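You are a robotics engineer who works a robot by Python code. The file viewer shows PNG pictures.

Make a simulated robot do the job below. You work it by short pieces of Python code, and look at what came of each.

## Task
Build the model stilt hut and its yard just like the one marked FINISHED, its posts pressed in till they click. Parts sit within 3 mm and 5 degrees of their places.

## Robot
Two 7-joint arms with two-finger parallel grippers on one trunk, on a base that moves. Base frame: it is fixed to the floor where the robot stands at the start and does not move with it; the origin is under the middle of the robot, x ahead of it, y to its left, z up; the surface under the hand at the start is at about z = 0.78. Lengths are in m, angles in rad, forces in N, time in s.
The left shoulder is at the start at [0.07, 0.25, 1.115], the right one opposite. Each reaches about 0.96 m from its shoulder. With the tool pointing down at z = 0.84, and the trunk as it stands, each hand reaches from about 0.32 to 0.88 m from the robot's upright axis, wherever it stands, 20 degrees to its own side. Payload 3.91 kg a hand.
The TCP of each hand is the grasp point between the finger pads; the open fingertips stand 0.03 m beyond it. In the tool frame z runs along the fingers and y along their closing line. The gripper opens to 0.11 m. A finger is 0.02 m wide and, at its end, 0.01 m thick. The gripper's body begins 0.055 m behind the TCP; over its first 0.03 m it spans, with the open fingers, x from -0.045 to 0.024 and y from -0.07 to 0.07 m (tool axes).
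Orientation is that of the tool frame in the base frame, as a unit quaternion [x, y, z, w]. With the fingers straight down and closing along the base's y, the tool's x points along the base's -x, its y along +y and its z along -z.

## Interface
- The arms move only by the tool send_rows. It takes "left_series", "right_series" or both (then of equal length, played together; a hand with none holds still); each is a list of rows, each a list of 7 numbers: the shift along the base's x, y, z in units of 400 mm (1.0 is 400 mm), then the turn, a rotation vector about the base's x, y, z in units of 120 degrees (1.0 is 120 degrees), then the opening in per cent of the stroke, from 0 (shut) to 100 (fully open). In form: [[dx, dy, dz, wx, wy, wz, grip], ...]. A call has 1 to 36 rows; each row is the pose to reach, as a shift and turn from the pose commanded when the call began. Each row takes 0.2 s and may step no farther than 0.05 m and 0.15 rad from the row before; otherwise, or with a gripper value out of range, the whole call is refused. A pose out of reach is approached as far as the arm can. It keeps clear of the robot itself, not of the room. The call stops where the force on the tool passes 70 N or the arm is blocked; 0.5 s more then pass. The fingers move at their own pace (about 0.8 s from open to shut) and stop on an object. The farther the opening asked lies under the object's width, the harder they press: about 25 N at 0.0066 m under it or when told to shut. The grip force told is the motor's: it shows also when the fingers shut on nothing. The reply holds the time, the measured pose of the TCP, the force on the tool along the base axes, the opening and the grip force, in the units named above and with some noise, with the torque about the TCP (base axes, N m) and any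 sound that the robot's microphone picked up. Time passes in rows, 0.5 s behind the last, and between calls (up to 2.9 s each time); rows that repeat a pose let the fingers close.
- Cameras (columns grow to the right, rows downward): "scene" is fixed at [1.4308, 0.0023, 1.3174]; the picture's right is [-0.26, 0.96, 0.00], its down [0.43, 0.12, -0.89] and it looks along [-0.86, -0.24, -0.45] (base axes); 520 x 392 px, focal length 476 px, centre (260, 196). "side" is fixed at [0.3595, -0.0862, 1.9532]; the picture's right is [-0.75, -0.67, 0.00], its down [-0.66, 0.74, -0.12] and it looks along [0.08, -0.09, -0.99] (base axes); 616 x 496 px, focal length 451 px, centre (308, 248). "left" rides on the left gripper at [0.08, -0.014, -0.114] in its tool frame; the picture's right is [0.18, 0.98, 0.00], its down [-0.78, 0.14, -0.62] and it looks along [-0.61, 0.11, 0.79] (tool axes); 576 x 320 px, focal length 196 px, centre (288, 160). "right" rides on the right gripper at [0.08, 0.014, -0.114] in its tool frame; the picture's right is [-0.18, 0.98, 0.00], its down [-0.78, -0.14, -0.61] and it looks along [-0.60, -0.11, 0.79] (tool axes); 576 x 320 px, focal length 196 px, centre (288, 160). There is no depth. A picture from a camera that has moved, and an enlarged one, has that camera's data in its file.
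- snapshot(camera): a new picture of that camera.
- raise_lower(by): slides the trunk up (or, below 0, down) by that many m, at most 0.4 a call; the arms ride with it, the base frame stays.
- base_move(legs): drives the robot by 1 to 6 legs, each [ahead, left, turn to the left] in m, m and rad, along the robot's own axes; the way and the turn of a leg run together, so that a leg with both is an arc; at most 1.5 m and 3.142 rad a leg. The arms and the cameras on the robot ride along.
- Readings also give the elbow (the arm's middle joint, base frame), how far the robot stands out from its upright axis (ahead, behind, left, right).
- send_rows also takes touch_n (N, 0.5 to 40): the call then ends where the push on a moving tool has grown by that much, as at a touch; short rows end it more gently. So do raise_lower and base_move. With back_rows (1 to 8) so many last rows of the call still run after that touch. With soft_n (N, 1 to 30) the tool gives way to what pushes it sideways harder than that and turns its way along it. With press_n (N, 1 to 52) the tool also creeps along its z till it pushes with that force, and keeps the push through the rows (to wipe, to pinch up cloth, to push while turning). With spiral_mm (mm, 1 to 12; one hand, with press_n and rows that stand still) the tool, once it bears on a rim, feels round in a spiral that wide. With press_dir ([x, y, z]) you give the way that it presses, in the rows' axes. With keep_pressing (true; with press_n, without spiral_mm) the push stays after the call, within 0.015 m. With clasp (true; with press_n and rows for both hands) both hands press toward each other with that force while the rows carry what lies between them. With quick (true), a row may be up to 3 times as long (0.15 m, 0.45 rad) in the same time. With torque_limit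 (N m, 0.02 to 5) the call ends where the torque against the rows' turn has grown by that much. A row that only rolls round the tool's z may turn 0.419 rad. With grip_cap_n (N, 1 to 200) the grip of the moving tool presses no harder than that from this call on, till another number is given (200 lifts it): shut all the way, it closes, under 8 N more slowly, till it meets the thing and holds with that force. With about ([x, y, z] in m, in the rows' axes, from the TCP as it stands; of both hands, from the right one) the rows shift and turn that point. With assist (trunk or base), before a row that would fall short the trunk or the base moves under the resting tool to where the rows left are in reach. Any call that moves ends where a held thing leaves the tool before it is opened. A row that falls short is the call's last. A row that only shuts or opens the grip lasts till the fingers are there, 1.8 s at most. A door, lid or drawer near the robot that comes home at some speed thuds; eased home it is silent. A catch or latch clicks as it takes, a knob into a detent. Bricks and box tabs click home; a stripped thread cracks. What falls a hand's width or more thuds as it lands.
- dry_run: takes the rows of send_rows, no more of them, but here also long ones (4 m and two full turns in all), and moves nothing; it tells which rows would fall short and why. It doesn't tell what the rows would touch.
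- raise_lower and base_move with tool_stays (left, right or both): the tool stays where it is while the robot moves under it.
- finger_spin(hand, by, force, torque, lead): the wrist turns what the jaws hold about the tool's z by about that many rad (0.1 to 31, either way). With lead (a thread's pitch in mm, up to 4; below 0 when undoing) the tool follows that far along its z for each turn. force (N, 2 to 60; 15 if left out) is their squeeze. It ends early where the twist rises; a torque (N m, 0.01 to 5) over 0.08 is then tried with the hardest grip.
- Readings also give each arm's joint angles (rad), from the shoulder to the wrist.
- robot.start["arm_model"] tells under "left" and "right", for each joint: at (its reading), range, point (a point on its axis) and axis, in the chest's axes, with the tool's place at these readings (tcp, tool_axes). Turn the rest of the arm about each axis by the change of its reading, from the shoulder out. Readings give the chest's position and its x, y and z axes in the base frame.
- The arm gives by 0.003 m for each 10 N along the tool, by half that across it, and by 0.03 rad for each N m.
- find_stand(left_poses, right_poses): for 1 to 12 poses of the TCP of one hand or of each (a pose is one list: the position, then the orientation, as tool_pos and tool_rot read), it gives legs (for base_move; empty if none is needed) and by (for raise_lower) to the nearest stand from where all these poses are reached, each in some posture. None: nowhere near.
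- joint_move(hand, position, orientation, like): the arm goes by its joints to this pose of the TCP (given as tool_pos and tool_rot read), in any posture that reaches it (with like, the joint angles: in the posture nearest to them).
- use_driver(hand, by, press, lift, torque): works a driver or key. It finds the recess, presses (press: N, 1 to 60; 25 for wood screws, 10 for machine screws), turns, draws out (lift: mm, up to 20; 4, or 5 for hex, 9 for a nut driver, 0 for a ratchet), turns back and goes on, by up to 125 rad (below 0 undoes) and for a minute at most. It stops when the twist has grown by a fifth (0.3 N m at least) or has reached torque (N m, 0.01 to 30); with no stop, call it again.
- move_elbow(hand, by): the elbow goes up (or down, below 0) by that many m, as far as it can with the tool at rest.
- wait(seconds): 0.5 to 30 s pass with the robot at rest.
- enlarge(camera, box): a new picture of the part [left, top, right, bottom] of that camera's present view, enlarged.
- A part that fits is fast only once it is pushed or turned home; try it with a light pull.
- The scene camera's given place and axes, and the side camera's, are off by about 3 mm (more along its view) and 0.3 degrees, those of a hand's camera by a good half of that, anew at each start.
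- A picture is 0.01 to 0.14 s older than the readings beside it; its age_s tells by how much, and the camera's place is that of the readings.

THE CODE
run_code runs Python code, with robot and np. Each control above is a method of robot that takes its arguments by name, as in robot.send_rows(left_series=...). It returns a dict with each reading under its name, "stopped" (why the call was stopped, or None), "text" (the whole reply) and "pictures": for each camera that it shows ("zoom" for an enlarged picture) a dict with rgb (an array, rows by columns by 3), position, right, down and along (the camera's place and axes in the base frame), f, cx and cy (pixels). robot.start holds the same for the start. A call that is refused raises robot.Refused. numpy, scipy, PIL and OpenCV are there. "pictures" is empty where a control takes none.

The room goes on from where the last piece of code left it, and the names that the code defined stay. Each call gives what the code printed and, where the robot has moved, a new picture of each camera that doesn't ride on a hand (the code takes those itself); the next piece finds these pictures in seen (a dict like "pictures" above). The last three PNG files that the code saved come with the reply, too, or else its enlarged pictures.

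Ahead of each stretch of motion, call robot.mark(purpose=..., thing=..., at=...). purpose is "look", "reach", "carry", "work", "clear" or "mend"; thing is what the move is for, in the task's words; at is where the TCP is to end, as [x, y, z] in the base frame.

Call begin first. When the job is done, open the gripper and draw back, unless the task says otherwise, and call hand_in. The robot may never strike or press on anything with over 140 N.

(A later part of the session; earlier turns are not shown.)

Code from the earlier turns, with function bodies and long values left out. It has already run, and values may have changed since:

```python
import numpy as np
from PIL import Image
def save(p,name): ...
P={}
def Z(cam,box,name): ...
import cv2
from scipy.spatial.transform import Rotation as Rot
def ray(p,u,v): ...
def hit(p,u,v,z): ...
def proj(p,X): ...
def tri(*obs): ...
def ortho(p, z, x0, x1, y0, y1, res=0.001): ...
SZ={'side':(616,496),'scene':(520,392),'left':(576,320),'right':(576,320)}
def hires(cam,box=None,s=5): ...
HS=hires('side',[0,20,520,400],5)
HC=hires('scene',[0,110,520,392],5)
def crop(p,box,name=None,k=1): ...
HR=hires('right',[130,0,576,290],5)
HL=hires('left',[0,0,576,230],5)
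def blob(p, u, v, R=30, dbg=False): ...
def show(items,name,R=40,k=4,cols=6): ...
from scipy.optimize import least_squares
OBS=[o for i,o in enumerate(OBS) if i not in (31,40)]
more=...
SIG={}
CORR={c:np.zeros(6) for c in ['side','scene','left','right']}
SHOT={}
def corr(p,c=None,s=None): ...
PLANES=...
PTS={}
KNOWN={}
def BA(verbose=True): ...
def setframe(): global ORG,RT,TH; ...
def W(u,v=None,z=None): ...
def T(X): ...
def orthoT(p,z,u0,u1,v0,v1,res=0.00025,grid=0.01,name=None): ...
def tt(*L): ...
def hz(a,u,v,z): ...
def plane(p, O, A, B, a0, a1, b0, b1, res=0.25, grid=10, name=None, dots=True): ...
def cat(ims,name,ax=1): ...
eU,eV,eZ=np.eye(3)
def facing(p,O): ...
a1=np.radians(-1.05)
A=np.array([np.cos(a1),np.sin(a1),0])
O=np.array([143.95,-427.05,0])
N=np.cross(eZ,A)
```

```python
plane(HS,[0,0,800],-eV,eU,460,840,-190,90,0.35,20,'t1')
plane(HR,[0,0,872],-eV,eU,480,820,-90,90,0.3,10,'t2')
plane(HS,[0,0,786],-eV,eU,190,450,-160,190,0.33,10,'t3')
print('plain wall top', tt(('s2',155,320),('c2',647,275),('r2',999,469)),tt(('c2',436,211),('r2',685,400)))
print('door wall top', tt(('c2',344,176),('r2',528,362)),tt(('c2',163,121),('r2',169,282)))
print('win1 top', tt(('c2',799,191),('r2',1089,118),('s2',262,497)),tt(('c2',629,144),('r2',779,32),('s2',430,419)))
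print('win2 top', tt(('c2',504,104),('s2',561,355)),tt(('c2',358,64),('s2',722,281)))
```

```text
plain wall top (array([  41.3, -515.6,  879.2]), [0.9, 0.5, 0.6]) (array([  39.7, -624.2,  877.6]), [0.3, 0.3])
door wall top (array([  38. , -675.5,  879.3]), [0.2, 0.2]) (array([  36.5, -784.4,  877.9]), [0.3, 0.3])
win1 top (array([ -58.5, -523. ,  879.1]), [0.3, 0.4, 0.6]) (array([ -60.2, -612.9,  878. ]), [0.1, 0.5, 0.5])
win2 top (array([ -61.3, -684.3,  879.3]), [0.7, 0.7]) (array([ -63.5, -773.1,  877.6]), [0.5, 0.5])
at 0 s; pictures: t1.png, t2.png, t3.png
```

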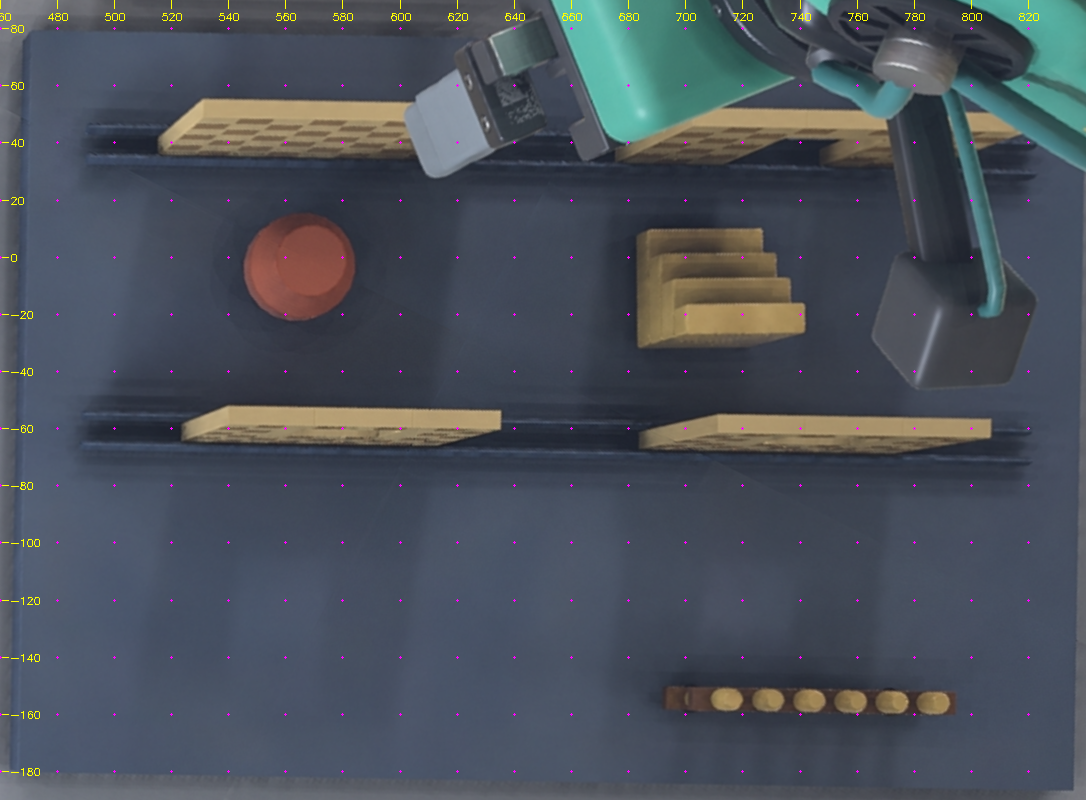

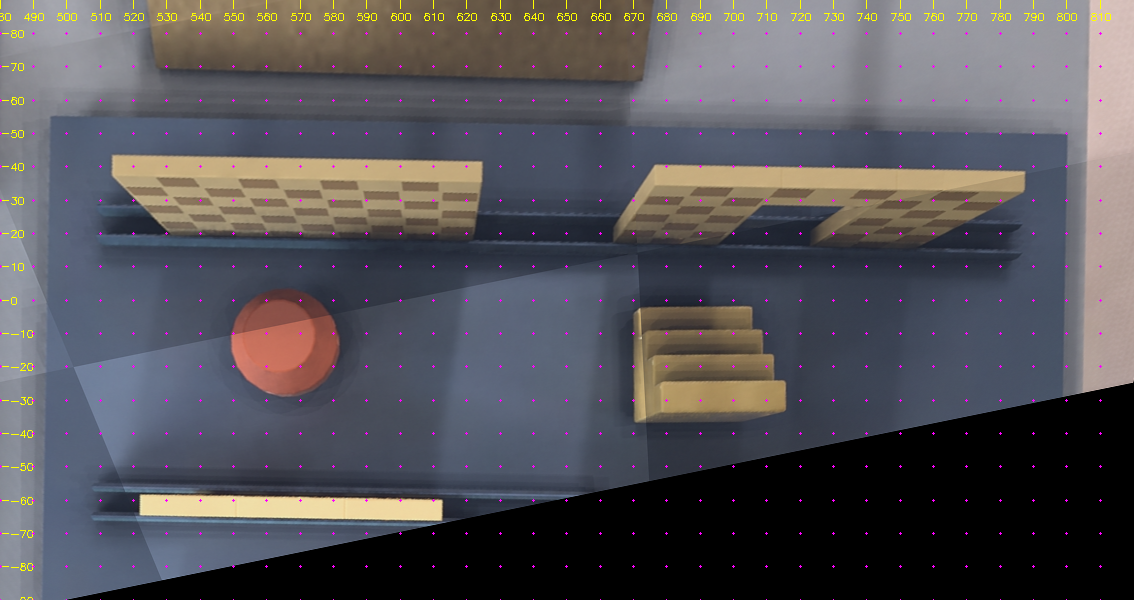

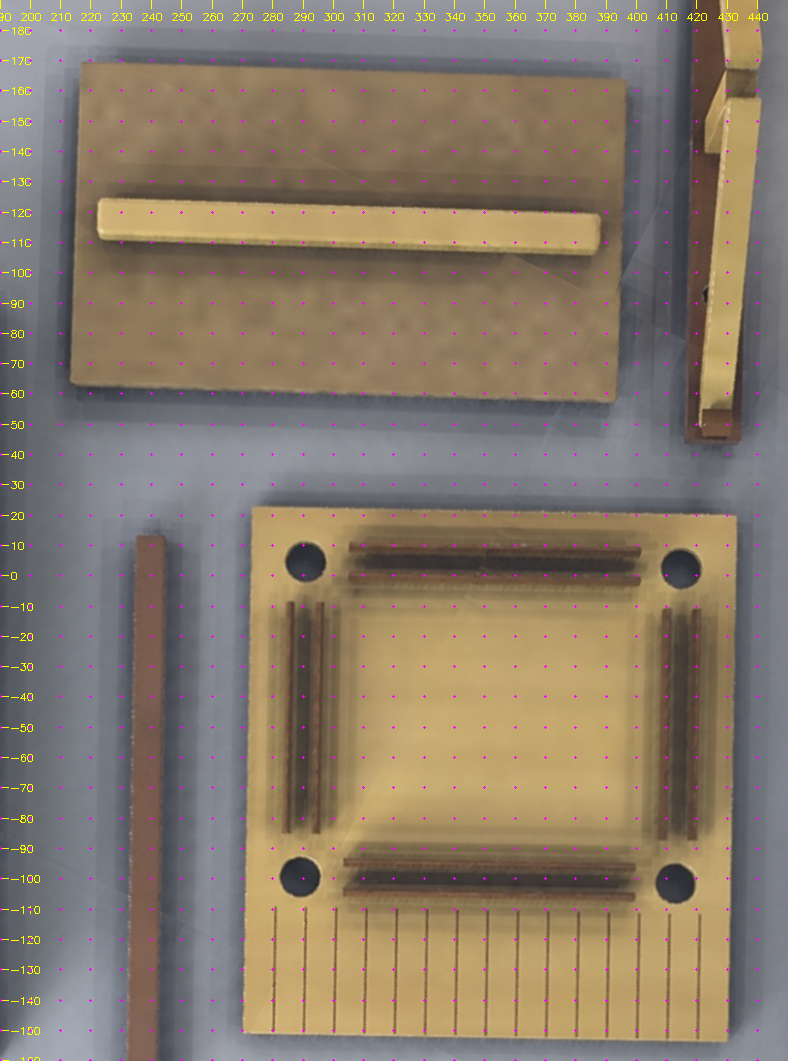

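```python
print('model plate corners',tt(('a',588,132),('b',147,997)),tt(('b',491,554),('l1',455,752),('r1',486,169)),hz('a',222,817,0.805))
print('model palm foot',tt(('a',547,238),('b',351,966),('r1',150,572)),'crown',tt(('a',383,153),('b',437,468),('r1',493,957)))
print('rack palm foot',tt(('s1',780,272),('c1',267,397),('r2',312,690)),'crown',tt(('s1',863,102),('c1',215,68),('r2',125,936)))
cat([plane(HS,[0,0,985],-eV,eU,720,840,170,290,0.25),plane(HS,[0,0,990],-eV,eU,-20,100,315,435,0.25)],'t1')
print('model cap corner',tt(('a',200,238),('b',787,152)))
print('cap eave',tt(('b',697,380),('a',219,243)))
print('back roof corner',tt(('a',241,115),('b',581,690)), 'batten',tt(('a',203,160),('b',700,478)))
plane(HS,[0,0,805],-eV,eU,-290,80,110,420,0.35,10,'t2')
plane(HS,[0,0,785],-eV,eU,20,300,110,390,0.35,10,'t3')
```

```text
model plate corners (array([366.7,  -6.1, 804.2]), [0.4, 0.4]) (array([119.9,  -0.9, 806.2]), [0.4, 2.2, 2.1]) [123.7 298.8 805. ]
model palm foot (array([324.6,  35. , 807.7]), [1.6, 0.8, 1.6]) crown (array([323.1,  35.3, 974.2]), [0.2, 0.2, 0.2])
rack palm foot (array([ 233.8, -788.2,  801.5]), [0.7, 0.3, 0.5]) crown (array([ 232.3, -788.8,  970.7]), [1.4, 1.2, 0.7])
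model cap corner (array([ 281.2,   87.4, 1061.4]), [2.8, 2.8])
cap eave (array([ 301.3,   92.5, 1011.6]), [7.1, 7.1])
back roof corner (array([371.7,  88.8, 964.7]), [0.4, 0.4]) batten (array([ 338.7,   95.9, 1006.3]), [1.7, 1.7])
at 0 s; pictures: t1.png, t2.png, t3.png
```

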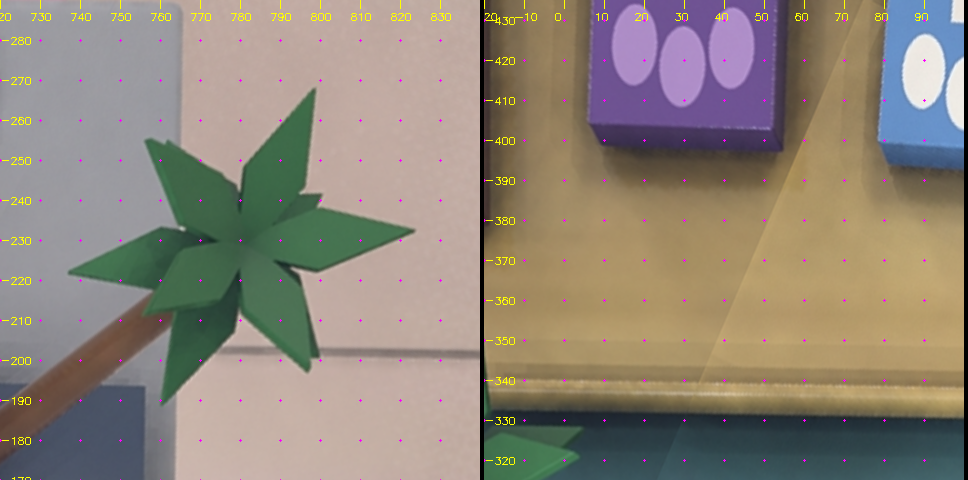

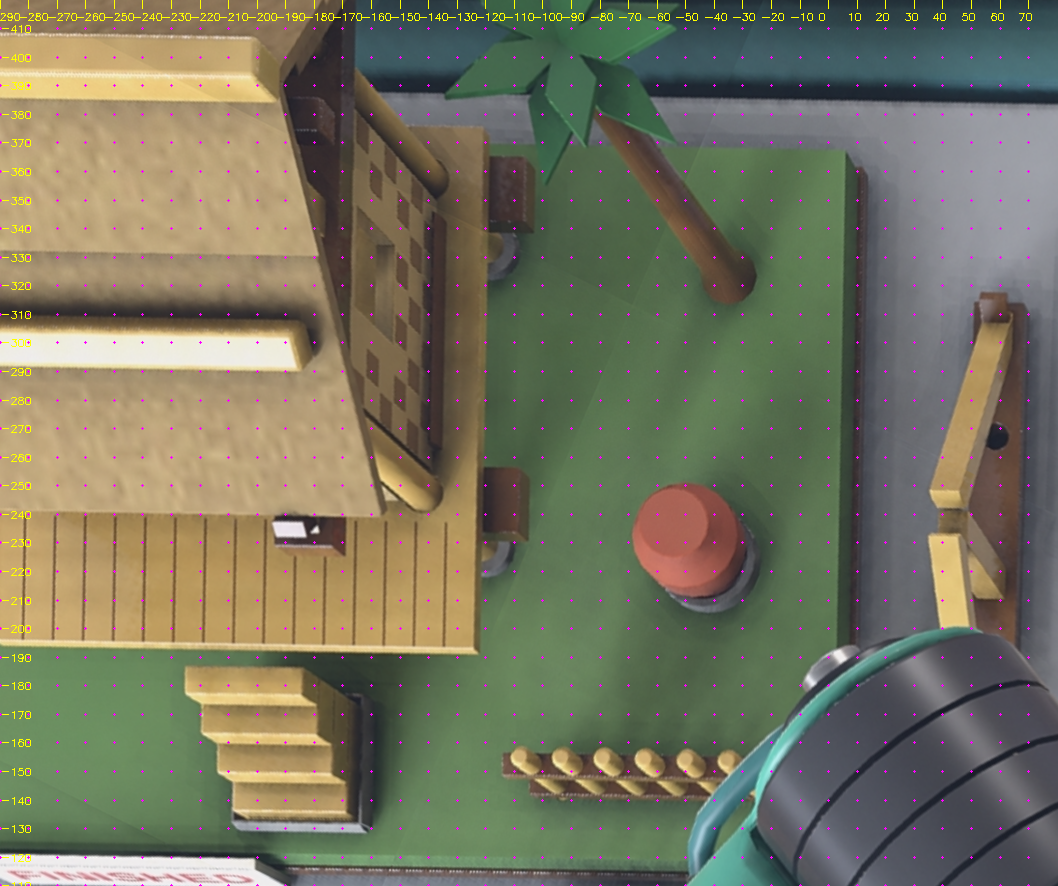

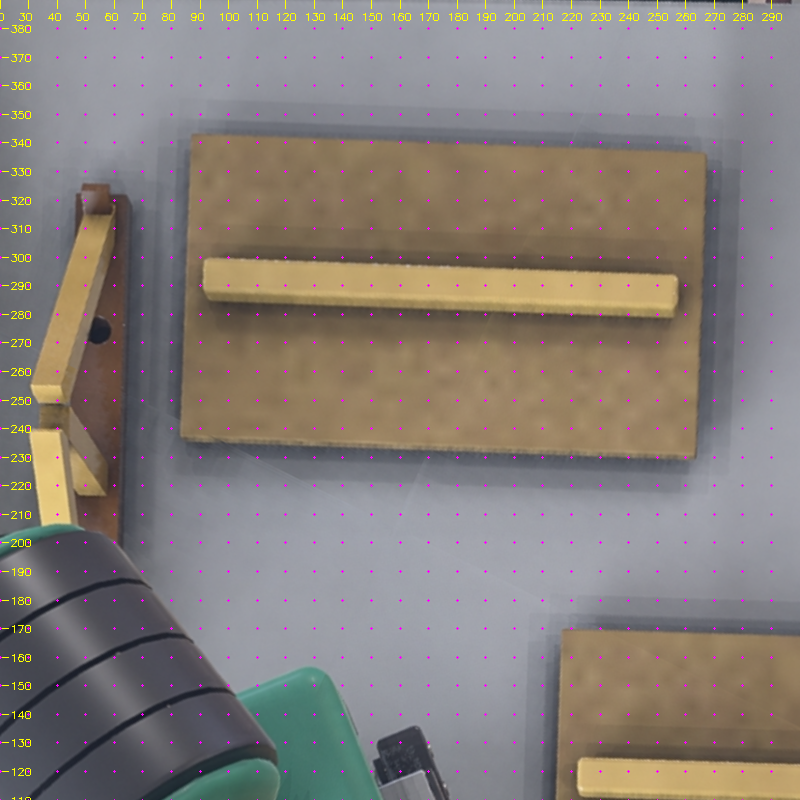

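```python
cat([plane(HS,[233.8,-788.2,958],-eV,eU,-60,60,-60,60,0.25),plane(HS,[322.5,35,963],-eV,eU,-60,60,-60,60,0.25)],'t1')
AM=robot.start['arm_model']
def fk(hand,q,base=(0,0,0),lift=0.0,full=False):
    m=AM[hand];R=np.eye(3);t=np.zeros(3);pts=[];axs=[]
    for i in range(7):
        p=np.array(m['point'][i]);a=np.array(m['axis'][i]);a=a/np.linalg.norm(a)
        pts.append(R@p+t);axs.append(R@a)
        Ri=Rot.from_rotvec(a*(q[i]-m['at'][i])).as_matrix()
        t=t+R@(p-Ri@p);R=R@Ri
    tcp=R@np.array(m['tcp'])+t;Rt=R@np.array(m['tool_axes']).T
    Rb=Rot.from_euler('z',base[2]).as_matrix();Rc=Rb@np.array(robot.start['chest axes']).T;c=np.array([base[0],base[1],1.1154+lift])+Rb@np.array([0.0031,-0.001,0])
    if full: return Rc@tcp+c,Rc@Rt,np.array(pts)@Rc.T+c,np.array(axs)@Rc.T
    return Rc@tcp+c,Rc@Rt
def ik(hand,pos,R,q0,base=(0,0,0),lift=0.0,it=80,center=0.02):
    rg=np.array(AM[hand]['range']);q=np.clip(np.array(q0,float),rg[:,0],rg[:,1]);mid=rg.mean(1);hw=(rg[:,1]-rg[:,0])/2
    for k in range(it):
        p,Rt,pts,ax=fk(hand,q,base,lift,True)
        e=np.r_[pos-p,0.3*Rot.from_matrix(R@Rt.T).as_rotvec()]
        J=np.vstack([np.cross(ax,p-pts).T,0.3*ax.T])
        Jp=J.T@np.linalg.inv(J@J.T+1e-4*np.eye(6))
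        g=-((q-mid)/hw)**7/hw*(1.0 if k<it-15 else 0)
        dq=Jp@e+(np.eye(7)-Jp@J)@g*0.3
        dq*=min(1,0.25/np.abs(dq).max());q=np.clip(q+dq,rg[:,0],rg[:,1])
    p,Rt,pts,ax=fk(hand,q,base,lift,True)
    return q,np.linalg.norm(pos-p),np.min(np.minimum(q-rg[:,0],rg[:,1]-q)),pts
def RTool(yaw,tilt=None):
    # tool down; yaw (deg, table frame): 0 = camera toward the robot, closing along v. tilt: rotvec in table frame (deg)
    R=Rot.from_euler('z',np.radians(yaw)).as_matrix()@np.diag([-1.,1,-1])
    if tilt is not None: R=Rot.from_rotvec(np.radians(tilt)).as_matrix()@R
    return RT@R
qR0=np.array(robot.start['right_joint angles']);qL0=np.array(robot.start['left_joint angles'])
print(fk('right',qR0)[0],fk('left',qL0)[0])
keys={'post1':(238,-513,945,0,None),'post4':(235,-693,945,0,None),'bl_hi':(52,62,990,0,None),'fr':(-52,-62,950,0,None),
'beam2':(350,-702,812,90,None),'beam2m':(350,-702,812,-90,None),'beamB_hi':(52,0,1010,90,None),'beamB_him':(52,0,1010,-90,None),'beamB':(52,0,878,90,None),
'floor':(-100,-351,817,90,None),'win2':(-65,-729,890,90,None),'fence':(-156,-735,860,90,None),'fence_m':(-156,-735,860,-90,None),'fence_pl':(-135,-125,865,90,None),
'truss2':(220,-53,860,0,None),'trussL':(0,62,1050,0,None),'roof2':(287,-175,816,90,None),'roofB':(70,0,1030,90,[0,40,0]),'roofBm':(70,0,1030,-90,[0,40,0]),'roofF':(-70,0,1030,90,[0,-40,0]),'cap':(0,0,1100,90,None)}
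for base,lift in [((0,0,0),0),((0,0,0),0.12),((0,0,0.26),0.12),((0.04,0.06,0.15),0.12)]:
    print(base,lift)
    for n,(u,v,z,y,tl) in keys.items():
        q,e,m,pts=ik('right',W(np.array([u,v,z])/1000),RTool(y,tl),qR0,base,lift)
        print('  %-10s'%n,q.round(2),'err %.3f marg %.2f elbow z %.2f'%(e,m,pts[3][2]))
```

```text
[ 0.3957 -0.4169  1.1033] [0.5728 0.0019 1.0291]
(0, 0, 0) 0
  post1      [ 1.67  1.02 -1.67  1.5  -1.52  1.56 -2.28] err 0.000 marg 0.45 elbow z 1.14
  post4      [ 1.59  1.3  -1.55  1.46 -1.57  1.62 -2.6 ] err 0.000 marg 0.39 elbow z 1.12
  bl_hi      [ 1.71 -0.31 -1.66  0.64 -1.39  1.6  -1.82] err 0.000 marg 0.09 elbow z 1.17
  fr         [ 1.75  0.07 -1.73  1.54 -1.38  1.44 -1.32] err 0.000 marg 0.48 elbow z 1.19
  beam2      [ 1.35  0.96 -1.51  0.81 -1.58  1.4  -3.  ] err 0.001 marg 0.00 elbow z 1.06
  beam2m     [ 1.34  0.96 -1.48  0.81 -1.6   1.41 -1.35] err 0.000 marg 0.60 elbow z 1.06
  beamB_hi   [ 1.67 -0.08 -1.49  1.   -1.53  1.69 -3.  ] err 0.000 marg 0.00 elbow z 1.16
  beamB_him  [ 1.8  -0.09 -1.73  1.   -1.29  1.55 -0.12] err 0.000 marg 0.31 elbow z 1.20
  beamB      [ 1.53 -0.08 -1.65  1.02 -1.56  1.48 -3.  ] err 0.000 marg 0.00 elbow z 1.10
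  floor      [ 1.52  0.75 -1.89  2.32 -1.84  1.34 -2.72] err 0.000 marg 0.19 elbow z 1.10
  win2       [ 1.12  2.01 -1.38  2.35 -1.59  1.28 -3.  ] err 0.000 marg 0.00 elbow z 1.19
  fence      [-0.29  2.54 -1.02  2.51 -2.45  0.06 -3.  ] err 0.012 marg 0.00 elbow z 1.42
  fence_m    [ 1.09  2.22 -1.59  2.51 -1.75  1.11 -0.83] err 0.010 marg 0.00 elbow z 1.22
  fence_pl   [ 1.61  0.14 -1.77  1.87 -1.59  1.37 -2.6 ] err 0.000 marg 0.40 elbow z 1.13
  truss2     [ 1.48 -0.18 -1.56  0.33 -1.63  1.49 -2.24] err 0.000 marg 0.22 elbow z 1.08
  trussL     [ 1.85 -0.28 -1.69  0.8  -1.24  1.61 -1.68] err 0.000 marg 0.12 elbow z 1.22
  roof2      [ 1.44  0.1  -1.63  0.55 -1.58  1.42 -3.  ] err 0.001 marg 0.00 elbow z 1.06
  roofB      [ 1.61 -0.3  -1.18  0.24 -1.29  2.01 -3.  ] err 0.004 marg 0.00 elbow z 1.14
  roofBm     [ 1.66 -0.39 -1.71  0.05 -0.81  2.01 -0.56] err 0.006 marg 0.00 elbow z 1.15
  roofF      [ 2.04 -0.22 -1.85  1.52 -1.7   1.56 -2.63] err 0.000 marg 0.18 elbow z 1.29
  cap        [ 1.8  -0.1  -1.42  1.07 -1.43  1.79 -3.  ] err 0.000 marg 0.00 elbow z 1.21
(0, 0, 0) 0.12
  post1      [ 1.39  1.   -1.56  1.47 -1.65  1.42 -2.28] err 0.000 marg 0.59 elbow z 1.19
  post4      [ 1.3   1.28 -1.48  1.43 -1.63  1.39 -2.61] err 0.000 marg 0.39 elbow z 1.20
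  bl_hi      [ 1.5  -0.3  -1.63  0.65 -1.58  1.49 -1.81] err 0.000 marg 0.10 elbow z 1.21
  fr         [ 1.5   0.07 -1.73  1.51 -1.63  1.4  -1.31] err 0.000 marg 0.47 elbow z 1.20
  beam2      [ 1.16  0.82 -1.44  0.57 -1.57  1.24 -3.  ] err 0.001 marg 0.00 elbow z 1.12
  beam2m     [ 1.15  0.81 -1.43  0.55 -1.58  1.24 -1.47] err 0.000 marg 0.51 elbow z 1.12
  beamB_hi   [ 1.55 -0.07 -1.64  1.03 -1.56  1.5  -3.  ] err 0.000 marg 0.00 elbow z 1.22
  beamB_him  [ 1.57 -0.08 -1.68  1.03 -1.51  1.48 -0.09] err 0.000 marg 0.32 elbow z 1.23
  beamB      [ 1.4  -0.12 -1.79  0.91 -1.59  1.31 -3.  ] err 0.000 marg 0.00 elbow z 1.16
  floor      [ 1.33  0.69 -2.03  2.16 -2.09  1.2  -2.71] err 0.000 marg 0.29 elbow z 1.15
  win2       [-0.64  2.37 -0.64  2.26 -2.28  0.11 -3.  ] err 0.000 marg 0.00 elbow z 1.45
  fence      [-0.47  2.11 -0.86  2.39 -2.7   0.37 -2.83] err 0.000 marg 0.12 elbow z 1.40
  fence_m    [ 0.86  1.94 -1.8   2.39 -2.16  0.8  -0.53] err 0.000 marg 0.12 elbow z 1.31
  fence_pl   [ 1.41  0.12 -1.89  1.77 -1.81  1.28 -2.62] err 0.000 marg 0.39 elbow z 1.17
  truss2     [ 1.31 -0.31 -1.5   0.05 -1.74  1.33 -2.39] err 0.014 marg 0.01 elbow z 1.14
  trussL     [ 1.63 -0.26 -1.67  0.88 -1.46  1.52 -1.63] err 0.000 marg 0.14 elbow z 1.26
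  roof2      [ 1.27 -0.08 -1.58  0.15 -1.63  1.26 -3.  ] err 0.006 marg 0.00 elbow z 1.12
  roofB      [ 1.45 -0.32 -1.24  0.21 -1.38  1.94 -3.  ] err 0.010 marg 0.00 elbow z 1.20
  roofBm     [ 1.49 -0.4  -1.65  0.03 -0.98  1.96 -0.66] err 0.011 marg 0.00 elbow z 1.21
  roofF      [ 1.78 -0.25 -1.92  1.52 -1.93  1.57 -2.52] err 0.000 marg 0.16 elbow z 1.31
  cap        [ 1.67 -0.06 -1.56  1.18 -1.48  1.61 -3.  ] err 0.000 marg 0.00 elbow z 1.27
(0, 0, 0.26) 0.12
  post1      [ 1.23  1.42 -1.44  1.66 -1.64  1.37 -2.26] err 0.000 marg 0.64 elbow z 1.21
  post4      [ 1.16  1.69 -1.48  1.56 -1.52  1.26 -2.63] err 0.000 marg 0.37 elbow z 1.25
  bl_hi      [ 1.54  0.15 -1.68  1.1  -1.54  1.46 -1.55] err 0.000 marg 0.55 elbow z 1.22
  fr         [ 1.5   0.41 -1.73  1.75 -1.67  1.4  -1.14] err 0.000 marg 0.61 elbow z 1.20
  beam2      [ 0.86  1.25 -1.25  0.85 -1.49  1.16 -3.  ] err 0.001 marg 0.00 elbow z 1.15
  beam2m     [ 1.02  1.26 -1.51  0.84 -1.37  1.11 -1.4 ] err 0.000 marg 0.81 elbow z 1.16
  beamB_hi   [ 1.59  0.32 -1.69  1.36 -1.53  1.46 -3.  ] err 0.000 marg 0.00 elbow z 1.24
  beamB_him  [ 1.59  0.32 -1.7   1.36 -1.52  1.45  0.1 ] err 0.000 marg 0.55 elbow z 1.24
  beamB      [ 1.44  0.27 -1.81  1.26 -1.61  1.27 -3.  ] err 0.000 marg 0.00 elbow z 1.18
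  floor      [ 1.13  1.03 -1.9   2.32 -2.24  1.25 -2.63] err 0.000 marg 0.20 elbow z 1.14
  win2       [-0.18  2.2  -1.28  2.28 -2.67  0.11 -2.8 ] err 0.000 marg 0.19 elbow z 1.45
  fence      [ 0.31  2.09 -1.82  2.38 -2.84  0.33 -2.91] err 0.000 marg 0.02 elbow z 1.41
  fence_m    [ 0.83  2.21 -2.1   2.38 -2.32  0.51 -0.44] err 0.000 marg 0.13 elbow z 1.38
  fence_pl   [ 1.38  0.42 -1.87  1.97 -1.89  1.3  -2.45] err 0.000 marg 0.54 elbow z 1.16
  truss2     [ 1.31  0.32 -1.57  0.83 -1.7   1.34 -1.98] err 0.000 marg 0.66 elbow z 1.14
  trussL     [ 1.67  0.14 -1.72  1.24 -1.43  1.48 -1.42] err 0.000 marg 0.53 elbow z 1.27
  roof2      [ 1.29  0.52 -1.7   0.86 -1.58  1.21 -3.  ] err 0.000 marg 0.00 elbow z 1.14
  roofB      [ 1.25  0.19 -0.97  0.87 -1.47  1.96 -3.  ] err 0.000 marg 0.00 elbow z 1.12
  roofBm     [ 1.56  0.25 -1.75  0.87 -0.8   1.66 -0.34] err 0.000 marg 0.35 elbow z 1.23
  roofF      [ 1.88  0.   -2.05  1.74 -1.84  1.55 -2.33] err 0.000 marg 0.40 elbow z 1.35
  cap        [ 1.74  0.31 -1.67  1.47 -1.41  1.54 -2.91] err 0.000 marg 0.09 elbow z 1.30
(0.04, 0.06, 0.15) 0.12
  post1      [ 1.24  1.39 -1.45  1.64 -1.64  1.38 -2.36] err 0.000 marg 0.63 elbow z 1.21
  post4      [ 1.17  1.62 -1.46  1.48 -1.52  1.29 -2.76] err 0.000 marg 0.24 elbow z 1.24
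  bl_hi      [ 1.56  0.17 -1.7   1.29 -1.54  1.44 -1.49] err 0.000 marg 0.57 elbow z 1.23
  fr         [ 1.5   0.42 -1.75  1.89 -1.7   1.4  -1.12] err 0.000 marg 0.61 elbow z 1.21
  beam2      [ 0.94  1.15 -1.26  0.71 -1.52  1.2  -3.  ] err 0.001 marg 0.00 elbow z 1.13
  beam2m     [ 1.04  1.16 -1.48  0.7  -1.4   1.16 -1.54] err 0.000 marg 0.67 elbow z 1.15
  beamB_hi   [ 1.61  0.34 -1.71  1.52 -1.53  1.44 -3.  ] err 0.000 marg 0.00 elbow z 1.25
  beamB_him  [ 1.61  0.34 -1.72  1.51 -1.53  1.44  0.13] err 0.000 marg 0.57 elbow z 1.25
  beamB      [ 1.45  0.29 -1.84  1.42 -1.65  1.26 -3.  ] err 0.000 marg 0.00 elbow z 1.18
  floor      [ 1.13  1.1  -1.94  2.37 -2.3   1.23 -2.74] err 0.000 marg 0.14 elbow z 1.14
  win2       [-0.29  2.22 -1.22  2.18 -2.57 -0.   -2.98] err 0.000 marg 0.03 elbow z 1.45
  fence      [ 0.15  2.1  -1.68  2.27 -2.85  0.19 -2.96] err 0.000 marg 0.02 elbow z 1.42
  fence_m    [ 0.74  2.19 -2.    2.27 -2.09  0.43 -0.74] err 0.000 marg 0.24 elbow z 1.39
  fence_pl   [ 1.37  0.43 -1.9   2.09 -1.94  1.31 -2.44] err 0.000 marg 0.42 elbow z 1.16
  truss2     [ 1.31  0.36 -1.6   1.01 -1.72  1.34 -1.94] err 0.000 marg 0.66 elbow z 1.14
  trussL     [ 1.69  0.16 -1.73  1.43 -1.43  1.45 -1.36] err 0.000 marg 0.56 elbow z 1.28
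  roof2      [ 1.32  0.54 -1.75  0.98 -1.58  1.19 -3.  ] err 0.000 marg 0.00 elbow z 1.14
  roofB      [ 1.18  0.2  -0.95  1.07 -1.46  1.99 -3.  ] err 0.000 marg 0.00 elbow z 1.10
  roofBm     [ 1.58  0.29 -1.76  1.07 -0.8   1.61 -0.31] err 0.000 marg 0.39 elbow z 1.23
  roofF      [ 1.92 -0.02 -2.04  1.9  -1.85  1.54 -2.26] err 0.000 marg 0.38 elbow z 1.36
  cap        [ 1.75  0.32 -1.66  1.63 -1.4   1.53 -2.88] err 0.000 marg 0.12 elbow z 1.30
at 0 s; pictures: t1.png
```

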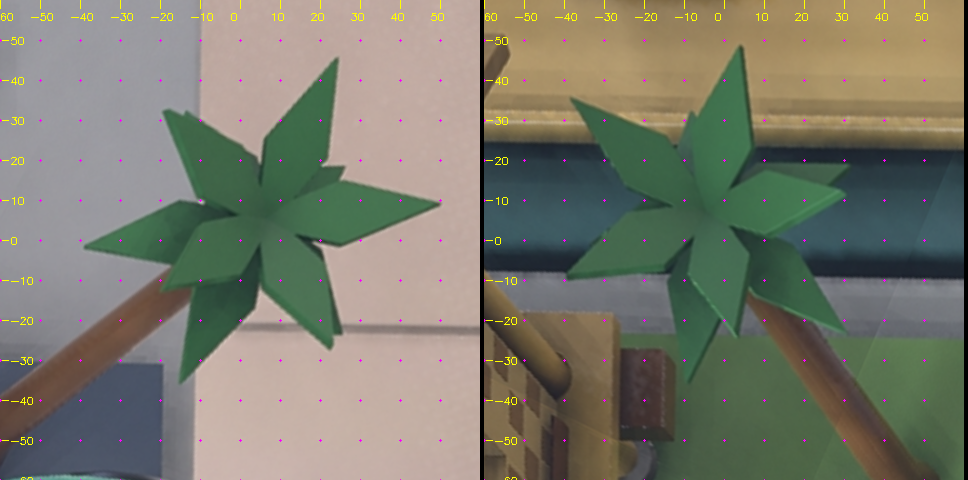

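```python
ims=[plane(HS,[0,0,811],-eV,eU,110,170,-90,-30,0.15),plane(HL,[0,0,811],-eV,eU,110,170,-90,-30,0.15),plane(HC,[0,0,811],-eV,eU,110,170,-90,-30,0.15)]
ims2=[plane(HS,[0,0,813],-eV,eU,-30,30,-157,-97,0.15),plane(HL,[0,0,813],-eV,eU,-30,30,-157,-97,0.15),plane(HC,[0,0,813],-eV,eU,-30,30,-157,-97,0.15)]
cat([np.hstack(ims),np.hstack(ims2)],'t1',0)
print('jar top',tt(('s2',266,385),('r2',898,268)))
print('model jar top',tt(('a',586,404),('b',524,671),('r1',435,478)))
print('stairs top',tt(('s2',574,267),('r2',397,59),('c2',398,171)),tt(('s2',502,306),('r2',533,88),('c2',460,184)))
O=[233.0-20+0,0,0]
ims=[plane(HC,[225,42,0],facing(HC,[225,42,0]),eZ,-35,35,790,870,0.15),plane(HC,[-156,-735,0],eV,eZ,-55,55,790,870,0.15)]
cat(ims,'t2')
plane(HR,[0,0,852],-eV,eU,530,730,-50,30,0.17,10,'t3')
def campose(hand,pos,R):
    p0=(HL if hand=='left' else HR);r0=robot.start
    R0=Rot.from_quat(r0[hand+'_tool_rot']).as_matrix();D=R@R0.T
    return dict(position=pos+D@(p0['position']-np.array(r0[hand+'_tool_pos'])),right=D@p0['right'],down=D@p0['down'],along=D@p0['along'],f=195.8,cx=288,cy=160)
h=np.radians(-50);RL=RTool(-50,30*np.array([np.sin(h),-np.cos(h),0]));print(T(RL[:,2]+ORG))
pl=W(np.array([-175,215,1110])/1000);cp=campose('left',pl,RL);print(T(cp['position']))
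print(proj(cp,W(np.array([[u,v,z] for z in(805,960) for u in(-52,52) for v in(-62,62)])/1000)).round())
print(ik('left',pl,RL,qL0,(0,0,0.28),0.1))
```

```text
jar top (array([  -5.1, -560. ,  833.6]), [0.3, 0.3])
model jar top (array([222.4,  40.3, 845.4]), [1.2, 0.9, 0.7])
stairs top (array([ -28.1, -720. ,  852.3]), [6.0, 3.9, 3.8]) (array([ -28.6, -680.1,  854.5]), [4.7, 4.4, 0.7])
[ 0.3214 -0.383  -0.866 ]
[-0.2662  0.3021  1.1697]
[[249.  86.]
 [284.  62.]
 [277. 107.]
 [311.  90.]
 [238. 138.]
 [277. 121.]
 [270. 154.]
 [308. 143.]]
(array([ 1.3837,  0.9147, -1.1538,  1.6593,  1.8555, -1.4803, -0.79  ]), np.float64(2.482534153247273e-16), np.float64(0.5268681018255192), array([[ 0.0181,  0.1875,  1.2158],
       [-0.0028,  0.2602,  1.2158],
       [ 0.04  ,  0.3714,  1.2021],
       [ 0.1582,  0.6247,  1.1756],
       [ 0.2706,  0.5954,  1.206 ],
       [ 0.4909,  0.4949,  1.2745],
       [ 0.4995,  0.4688,  1.2268]]))
at 0 s; pictures: t1.png, t2.png, t3.png
```

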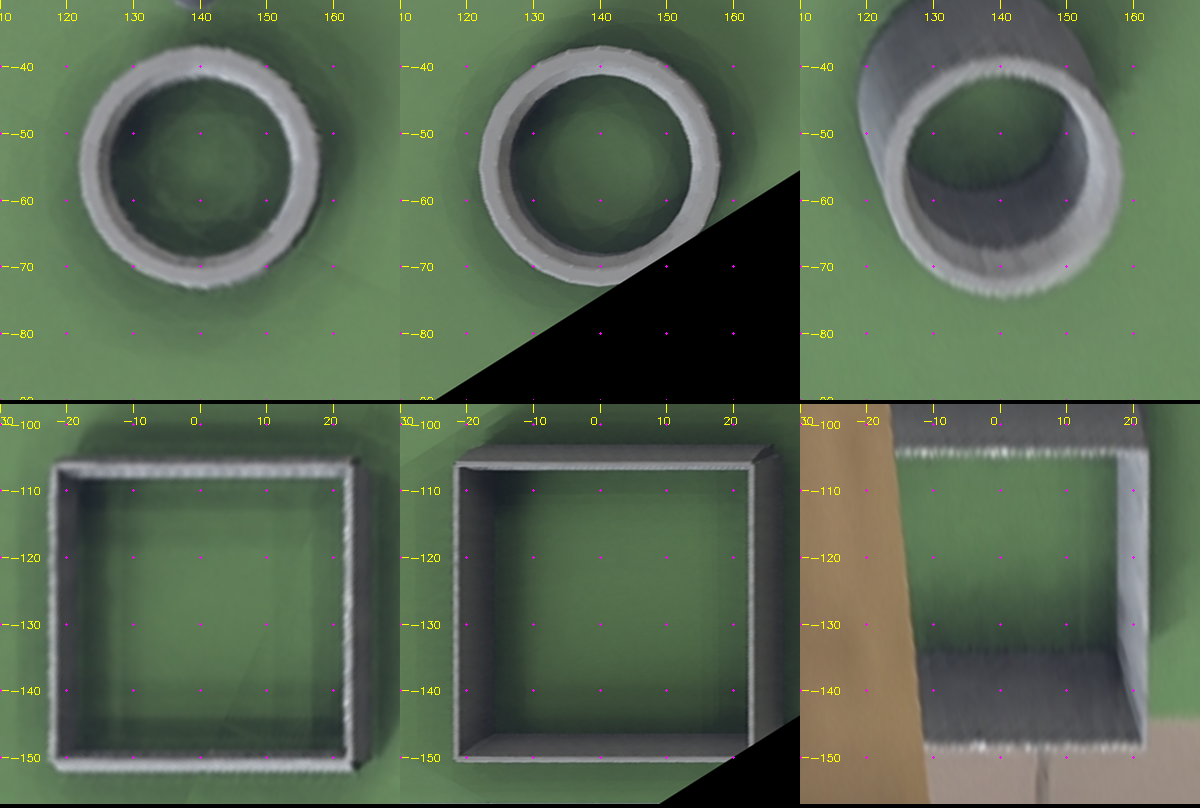

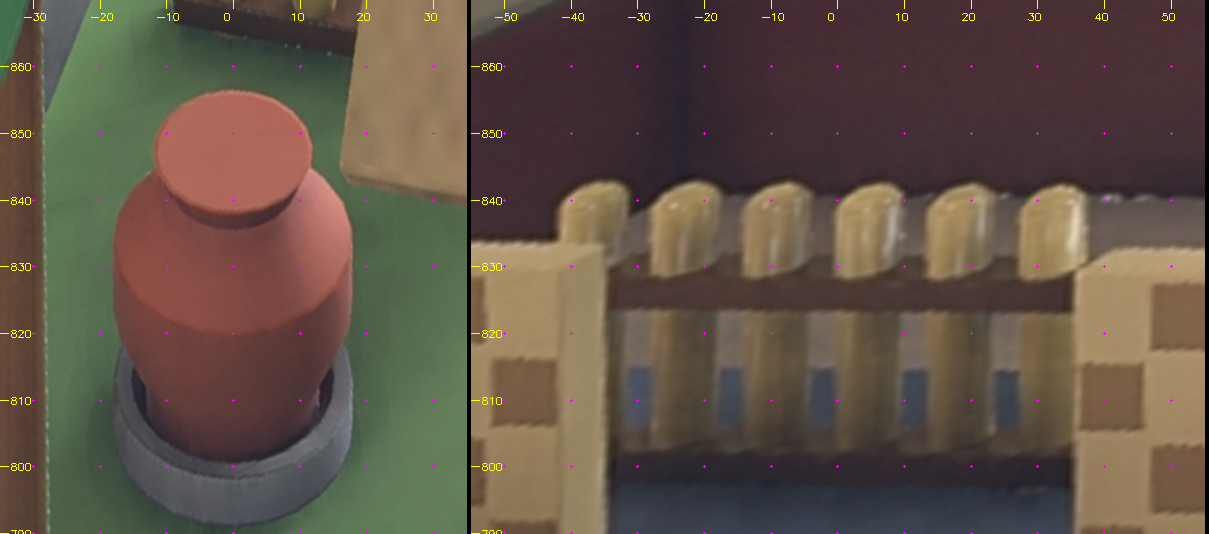

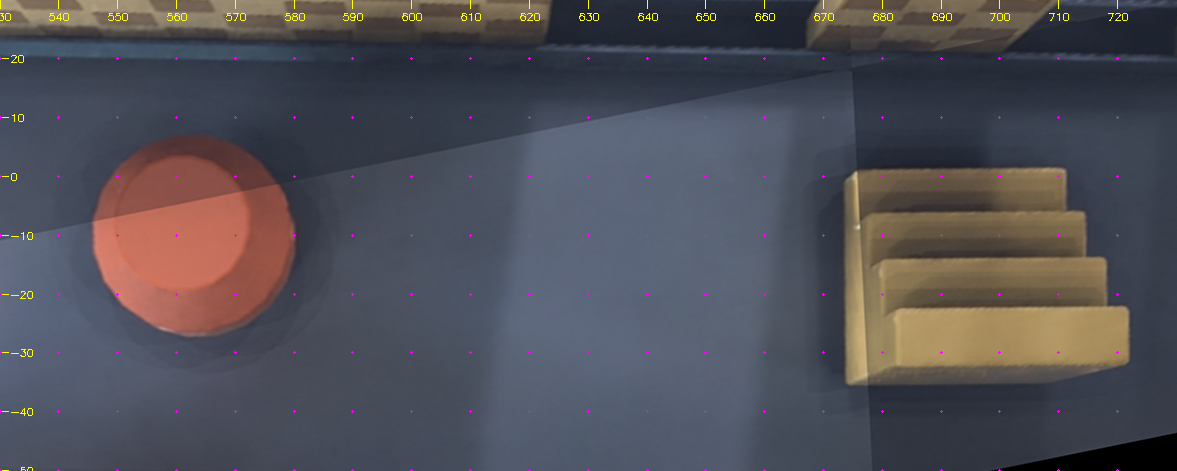

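```python
from scipy.spatial.transform import Slerp
LAST=robot.start; LOG=[]
def upd(r,pr=True):
    global LAST
    LAST=r;LOG.append({k:v for k,v in r.items() if k not in('pictures',)})
    if pr: status()
    return r
def pose(hand='right'):
    return np.array(LAST[hand+'_tool_pos'],float),Rot.from_quat(LAST[hand+'_tool_rot']).as_matrix()
def status(hand='right'):
    r=LAST;p,R=pose(hand);Rt=RT.T@R;x=-Rt[:,0]
    print('t',r.get('t'),'stop:',r['stopped'],'| T',(T(p)*1000).round(1),'yaw %.2f'%np.degrees(np.arctan2(x[1],x[0])),'zdir',Rt[:,2].round(4),'| F',(RT.T@np.array(r[hand+'_contact_force'])).round(1),'tq',(RT.T@np.array(r[hand+'_torque'])).round(2),'w',r[hand+'_width'],'gf',r[hand+'_grip_force'],'| q',np.round(r[hand+'_joint angles'],2),'elb z',r[hand+'_elbow'][2])
    known=('t:','left_','right_','trunk travel','robot x','stands out','chest ')
    ex=[l for l in r['text'].split('\n') if not l.startswith(known)]
    if ex: print('   >>',' / '.join(ex))
robot.mark(purpose='reach',thing='stand for the hut and its parts',at=[0.50,-0.29,1.20])
r=upd(robot.raise_lower(by=0.10))
r=upd(robot.base_move(legs=[[0,0,0.28]]));print(r['text'])
```

```text
t 1.9 stop: None | T [  21.7 -594.1 1198.3] yaw 21.84 zdir [-0.0033  0.003  -1.    ] | F [ 0.7 -1.2 -0.5] tq [-0.03  0.02  0.01] w 0.1099 gf 0.0 | q [ 1.68  1.41 -1.14  2.13 -1.25  2.01 -2.34] elb z 1.2323
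t 3.1 stop: None | T [  65.9 -437.  1201.3] yaw 38.28 zdir [-0.0025 -0.0037 -1.    ] | F [ 0.6 -0.1 -0.3] tq [ 0.   -0.03  0.  ] w 0.1099 gf 0.2 | q [ 1.68  1.41 -1.14  2.13 -1.25  2.01 -2.35] elb z 1.229
t: 3.1
left_tool_pos: [0.5544, 0.1627, 1.1247]
left_tool_rot: [-0.142, 0.99, 0.0, -0.002]
left_contact_force: [0.2, -0.1, 0.1]
left_torque: [-0.04, 0.02, 0.02]
left_width: 0.1099
left_grip_force: 0.0
left_joint angles: [1.422, 0.216, -1.094, 1.578, 1.414, -2.011, 1.292]
left_elbow: [0.3551, 0.4365, 1.1621]
right_tool_pos: [0.5015, -0.2901, 1.2013]
right_tool_rot: [-0.143, 0.99, -0.001, -0.002]
right_contact_force: [0.5, -0.3, -0.3]
right_torque: [-0.01, -0.03, 0.0]
right_width: 0.1099
right_grip_force: 0.2
right_joint angles: [1.679, 1.412, -1.138, 2.129, -1.248, 2.012, -2.347]
right_elbow: [0.3253, -0.5752, 1.229]
trunk travel left (down, up): [-0.647, 0.293]
robot x, y, heading: [0.0022, -0.0007, 0.283]
stands out: [0.628, 0.29, 0.396, 0.718]
chest position: [0.0056, 0.0004, 1.2122]
chest axes: [[0.96, 0.28, -0.0041], [-0.28, 0.96, 0.0001], [0.004, 0.001, 1.0]]
at 3 s; pictures: scene, side
```

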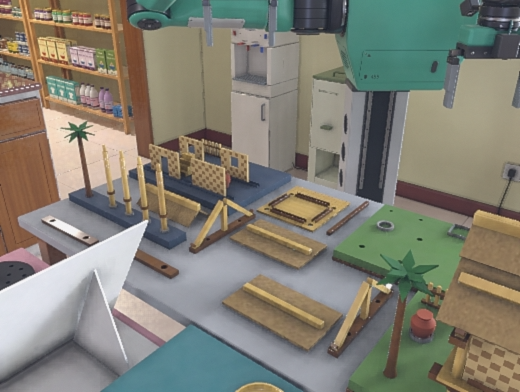

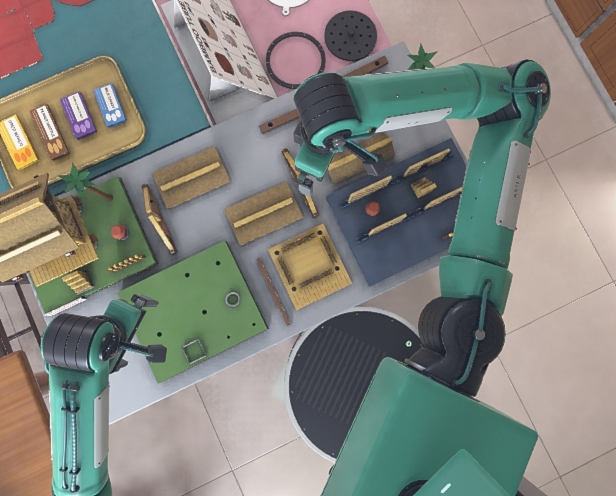

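```python
from scipy.ndimage import map_coordinates,gaussian_filter1d
NS=[0]
def hi(cam,box=None,s=5,name=None):
    q=hires(cam,box,s);q['cam']=cam
    if cam in('left','right'): q['shot']=cam+'%.1f'%LAST['t']; q['tool']=pose(cam)
    NS[0]+=1;q['name']=name or 'p%d'%NS[0];P[q['name']]=q;return q
def camnow(cam):
    p=robot.snapshot(camera=cam)['pictures'][cam];p=dict(p);p['cam']=cam;return p
def around(cam,pts_mm,m=8,s=5,name=None):
    p=camnow(cam);uv=proj(corr(p),W(np.atleast_2d(np.array(pts_mm,float))/1000));Wd,Hd=SZ[cam]
    l,t=np.maximum(np.floor(uv.min(0)-m),0);r,b=np.minimum(np.ceil(uv.max(0)+m),[Wd,Hd])
    tw,th=int(Wd/s),int(Hd/s)
    if r-l<tw: l=min(max(0,(l+r)//2-tw//2),Wd-tw);r=l+tw
    if b-t<th: t=min(max(0,(t+b)//2-th//2),Hd-th);b=t+th
    return hi(cam,[int(l),int(t),int(r),int(b)],s,name)
def samp(p,Xmm):
    uv=proj(corr(p),W(np.asarray(Xmm)/1000))-0.5
    return np.stack([map_coordinates(p['rgb'][...,c],[uv[...,1],uv[...,0]],order=1,output=np.float32,mode='constant',cval=np.nan) for c in range(3)],-1)
def circ(p,c,r,tol=2.0,sign=1):
    c=np.array(c,float);ang=np.linspace(0,2*np.pi,72,endpoint=False);D=np.stack([np.cos(ang),np.sin(ang),0*ang],1)
    for tl in(tol,0.9):
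        rs=np.arange(max(0.3,r-tl-0.6),r+tl+0.6,0.05)
        I=samp(p,c+D[:,None,:]*rs[None,:,None])
        if np.isnan(I).mean()>0.4: return None
        I=np.nan_to_num(I)
        g=gaussian_filter1d(I[...,:2].mean(-1),3,axis=1,order=1,mode='nearest')*sign if sign else np.linalg.norm(gaussian_filter1d(I,3,axis=1,order=1,mode='nearest'),axis=-1)
        k=g.argmax(1);st=g.max(1);pts=c[:2]+D[:,:2]*rs[k][:,None];ok=st>0.15*np.percentile(st,80)
        if ok.sum()<10: return None
        s=least_squares(lambda x:np.r_[np.linalg.norm(pts[ok]-x[:2],axis=1)-x[2],0.5*(x[2]-r)],np.r_[c[:2],r],loss='cauchy',f_scale=0.15)
        c[:2]=s.x[:2];rr=s.x[2];e=np.abs(np.linalg.norm(pts-c[:2],axis=1)-rr)
    return c,rr,((e<0.3)&ok).mean()
RAD=lambda n:{'H_f1':4.4,'H_f2':4.4}.get(n,{'H_':6.3,'F_':6.7,'B1':6.7,'B2':6.7,'T1':4.7,'T2':4.7}.get(n[:2]))
GONE=set()
def addholes(p,pr=True,minin=0.75):
    out=[]
    for n in list(PTS):
        if RAD(n) is None or n in GONE: continue
        X=T(PTS[n])*1000;q=corr(p)
        if (PTS[n]-q['position'])@q['along']<0.03: continue
        uv=proj(q,PTS[n])
        if not(10<uv[0]<p['rgb'].shape[1]-10 and 10<uv[1]<p['rgb'].shape[0]-10): continue
        f=circ(p,X,RAD(n))
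        if f is None: continue
        good=f[2]>minin and abs(f[1]-RAD(n))<0.5
        if good:
            out.append('%s d(%.2f,%.2f) r%.2f'%(n,*(f[0]-X)[:2],f[1]))
            if not any(o[0]==n and o[1]==p['name'] for o in OBS): OBS.append([n,p['name'],*proj(q,W(f[0]/1000))]);SIG[(n,p['name'])]=0.5
    if pr: print(p['name'],p['cam'],'; '.join(out))
PTS['T2_b']=W(np.array([272.5,-54.5,789.7])/1000)
HS1=hi('side',[100,40,500,390],5,'HS1');HR1=hi('right',[60,0,576,220],5,'HR1');HL1=hi('left',[0,0,480,220],5,'HL1')
for p in(HS1,HR1,HL1): addholes(p)
BA(False);setframe();print(ORG,np.degrees(TH))
for n in PTS: print(n,(T(PTS[n])*1000).round(1),end='; ')
save(crop(HR1,[0,0,2580,1100],None,0.5),'t1.png');save(crop(HL1,[0,0,2400,1100],None,0.5),'t2.png')
```

```text
HS1 side B1_l d(-0.02,-0.08) r6.78; B2_r d(-0.04,0.05) r6.80; F_bl d(0.07,0.01) r6.65; F_br d(0.01,-0.12) r6.69; F_fl d(-0.01,-0.06) r6.67; F_fr d(-0.08,0.00) r6.59; H_br d(0.04,0.00) r6.23; H_f1 d(-0.11,0.05) r4.32; H_f2 d(-0.09,-0.01) r4.33; H_fl d(-0.00,-0.13) r6.20; H_fr d(-0.03,0.09) r6.25; H_palm d(0.04,0.02) r6.23
HR1 right B1_l d(0.42,-0.91) r6.71; B2_l d(0.44,-1.24) r6.84; B2_r d(0.30,-1.52) r6.76; F_bl d(0.40,-0.23) r6.74; F_br d(0.23,-0.38) r6.65; F_fl d(0.35,-0.06) r6.76; H_bl d(0.93,-0.68) r6.14; H_br d(0.69,-0.54) r6.18; H_f1 d(0.54,-0.10) r4.36; H_f2 d(0.70,-0.26) r4.35; H_fl d(0.98,-0.86) r6.20; H_fr d(0.72,-0.31) r6.20; H_palm d(0.62,-0.36) r6.19; B1_r d(0.47,-1.18) r6.85
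HL1 left H_bl d(0.92,-1.39) r6.27; H_br d(0.85,-1.52) r6.31; H_fl d(0.84,-1.72) r6.28; H_fr d(0.82,-1.38) r6.29; H_palm d(0.89,-1.41) r6.31
rms px 0.20316119054925272
side [-0.0057  1.1078  1.2409] [0.1541 0.3262 0.043 ]
scene [ 0.3385 -1.7921 -3.2316] [ 0.2496  0.0958 -0.0833]
left [-0.4921 -0.3336  2.214 ] [ 0.016  -0.0186 -0.1041]
right [ 0.4465  0.7214 -0.0889] [0.0827 0.0997 0.235 ]
[0.6035 0.1394 0.    ] -21.86698440165593
B1_l [ 322.2 -425.1  790.3]; B2_l [ 348.6 -639.2  790.3]; B2_r [ 350.3 -763.   790.3]; FC_bl [  22.7 -272.8  786.1]; FC_br [  19.9 -432.7  786.1]; F_bl [   4.5 -290.5  786.1]; F_br [   2.3 -414.3  786.1]; F_fl [ -99.3 -288.6  786.1]; F_fr [-101.5 -412.4  786.1]; H_bl [ 51.9  61.9 805.3]; H_br [ 51.9 -61.9 805.3]; H_f1 [-134.8 -159.7  805.3]; H_f2 [-134.8  -89.8  805.3]; H_fl [-51.9  61.9 805.3]; H_fr [-51.9 -61.9 805.3]; H_palm [  44.9 -144.8  805.3]; PL_bl [ 89.6 114.4 805.3]; PL_br [  89.8 -184.7  805.3]; PL_fl [-159.6  114.7  805.3]; PL_fr [-159.7 -184.9  805.3]; PR_bl [ 263.8 -473.5  800.2]; PR_fl [ 214.4 -472.7  800.2]; RK_bl [  79.1 -469.9  799.9]; T1_b [ 195.7 -427.5  790.2]; T1_f [  91.9 -425.6  790.2]; T2_f [168.3 -52.2 790.2]; B1_r [ 320.  -549.   790.3]; T2_b [271.8 -54.  789.7];
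at 3 s; pictures: t1.png, t2.png
```

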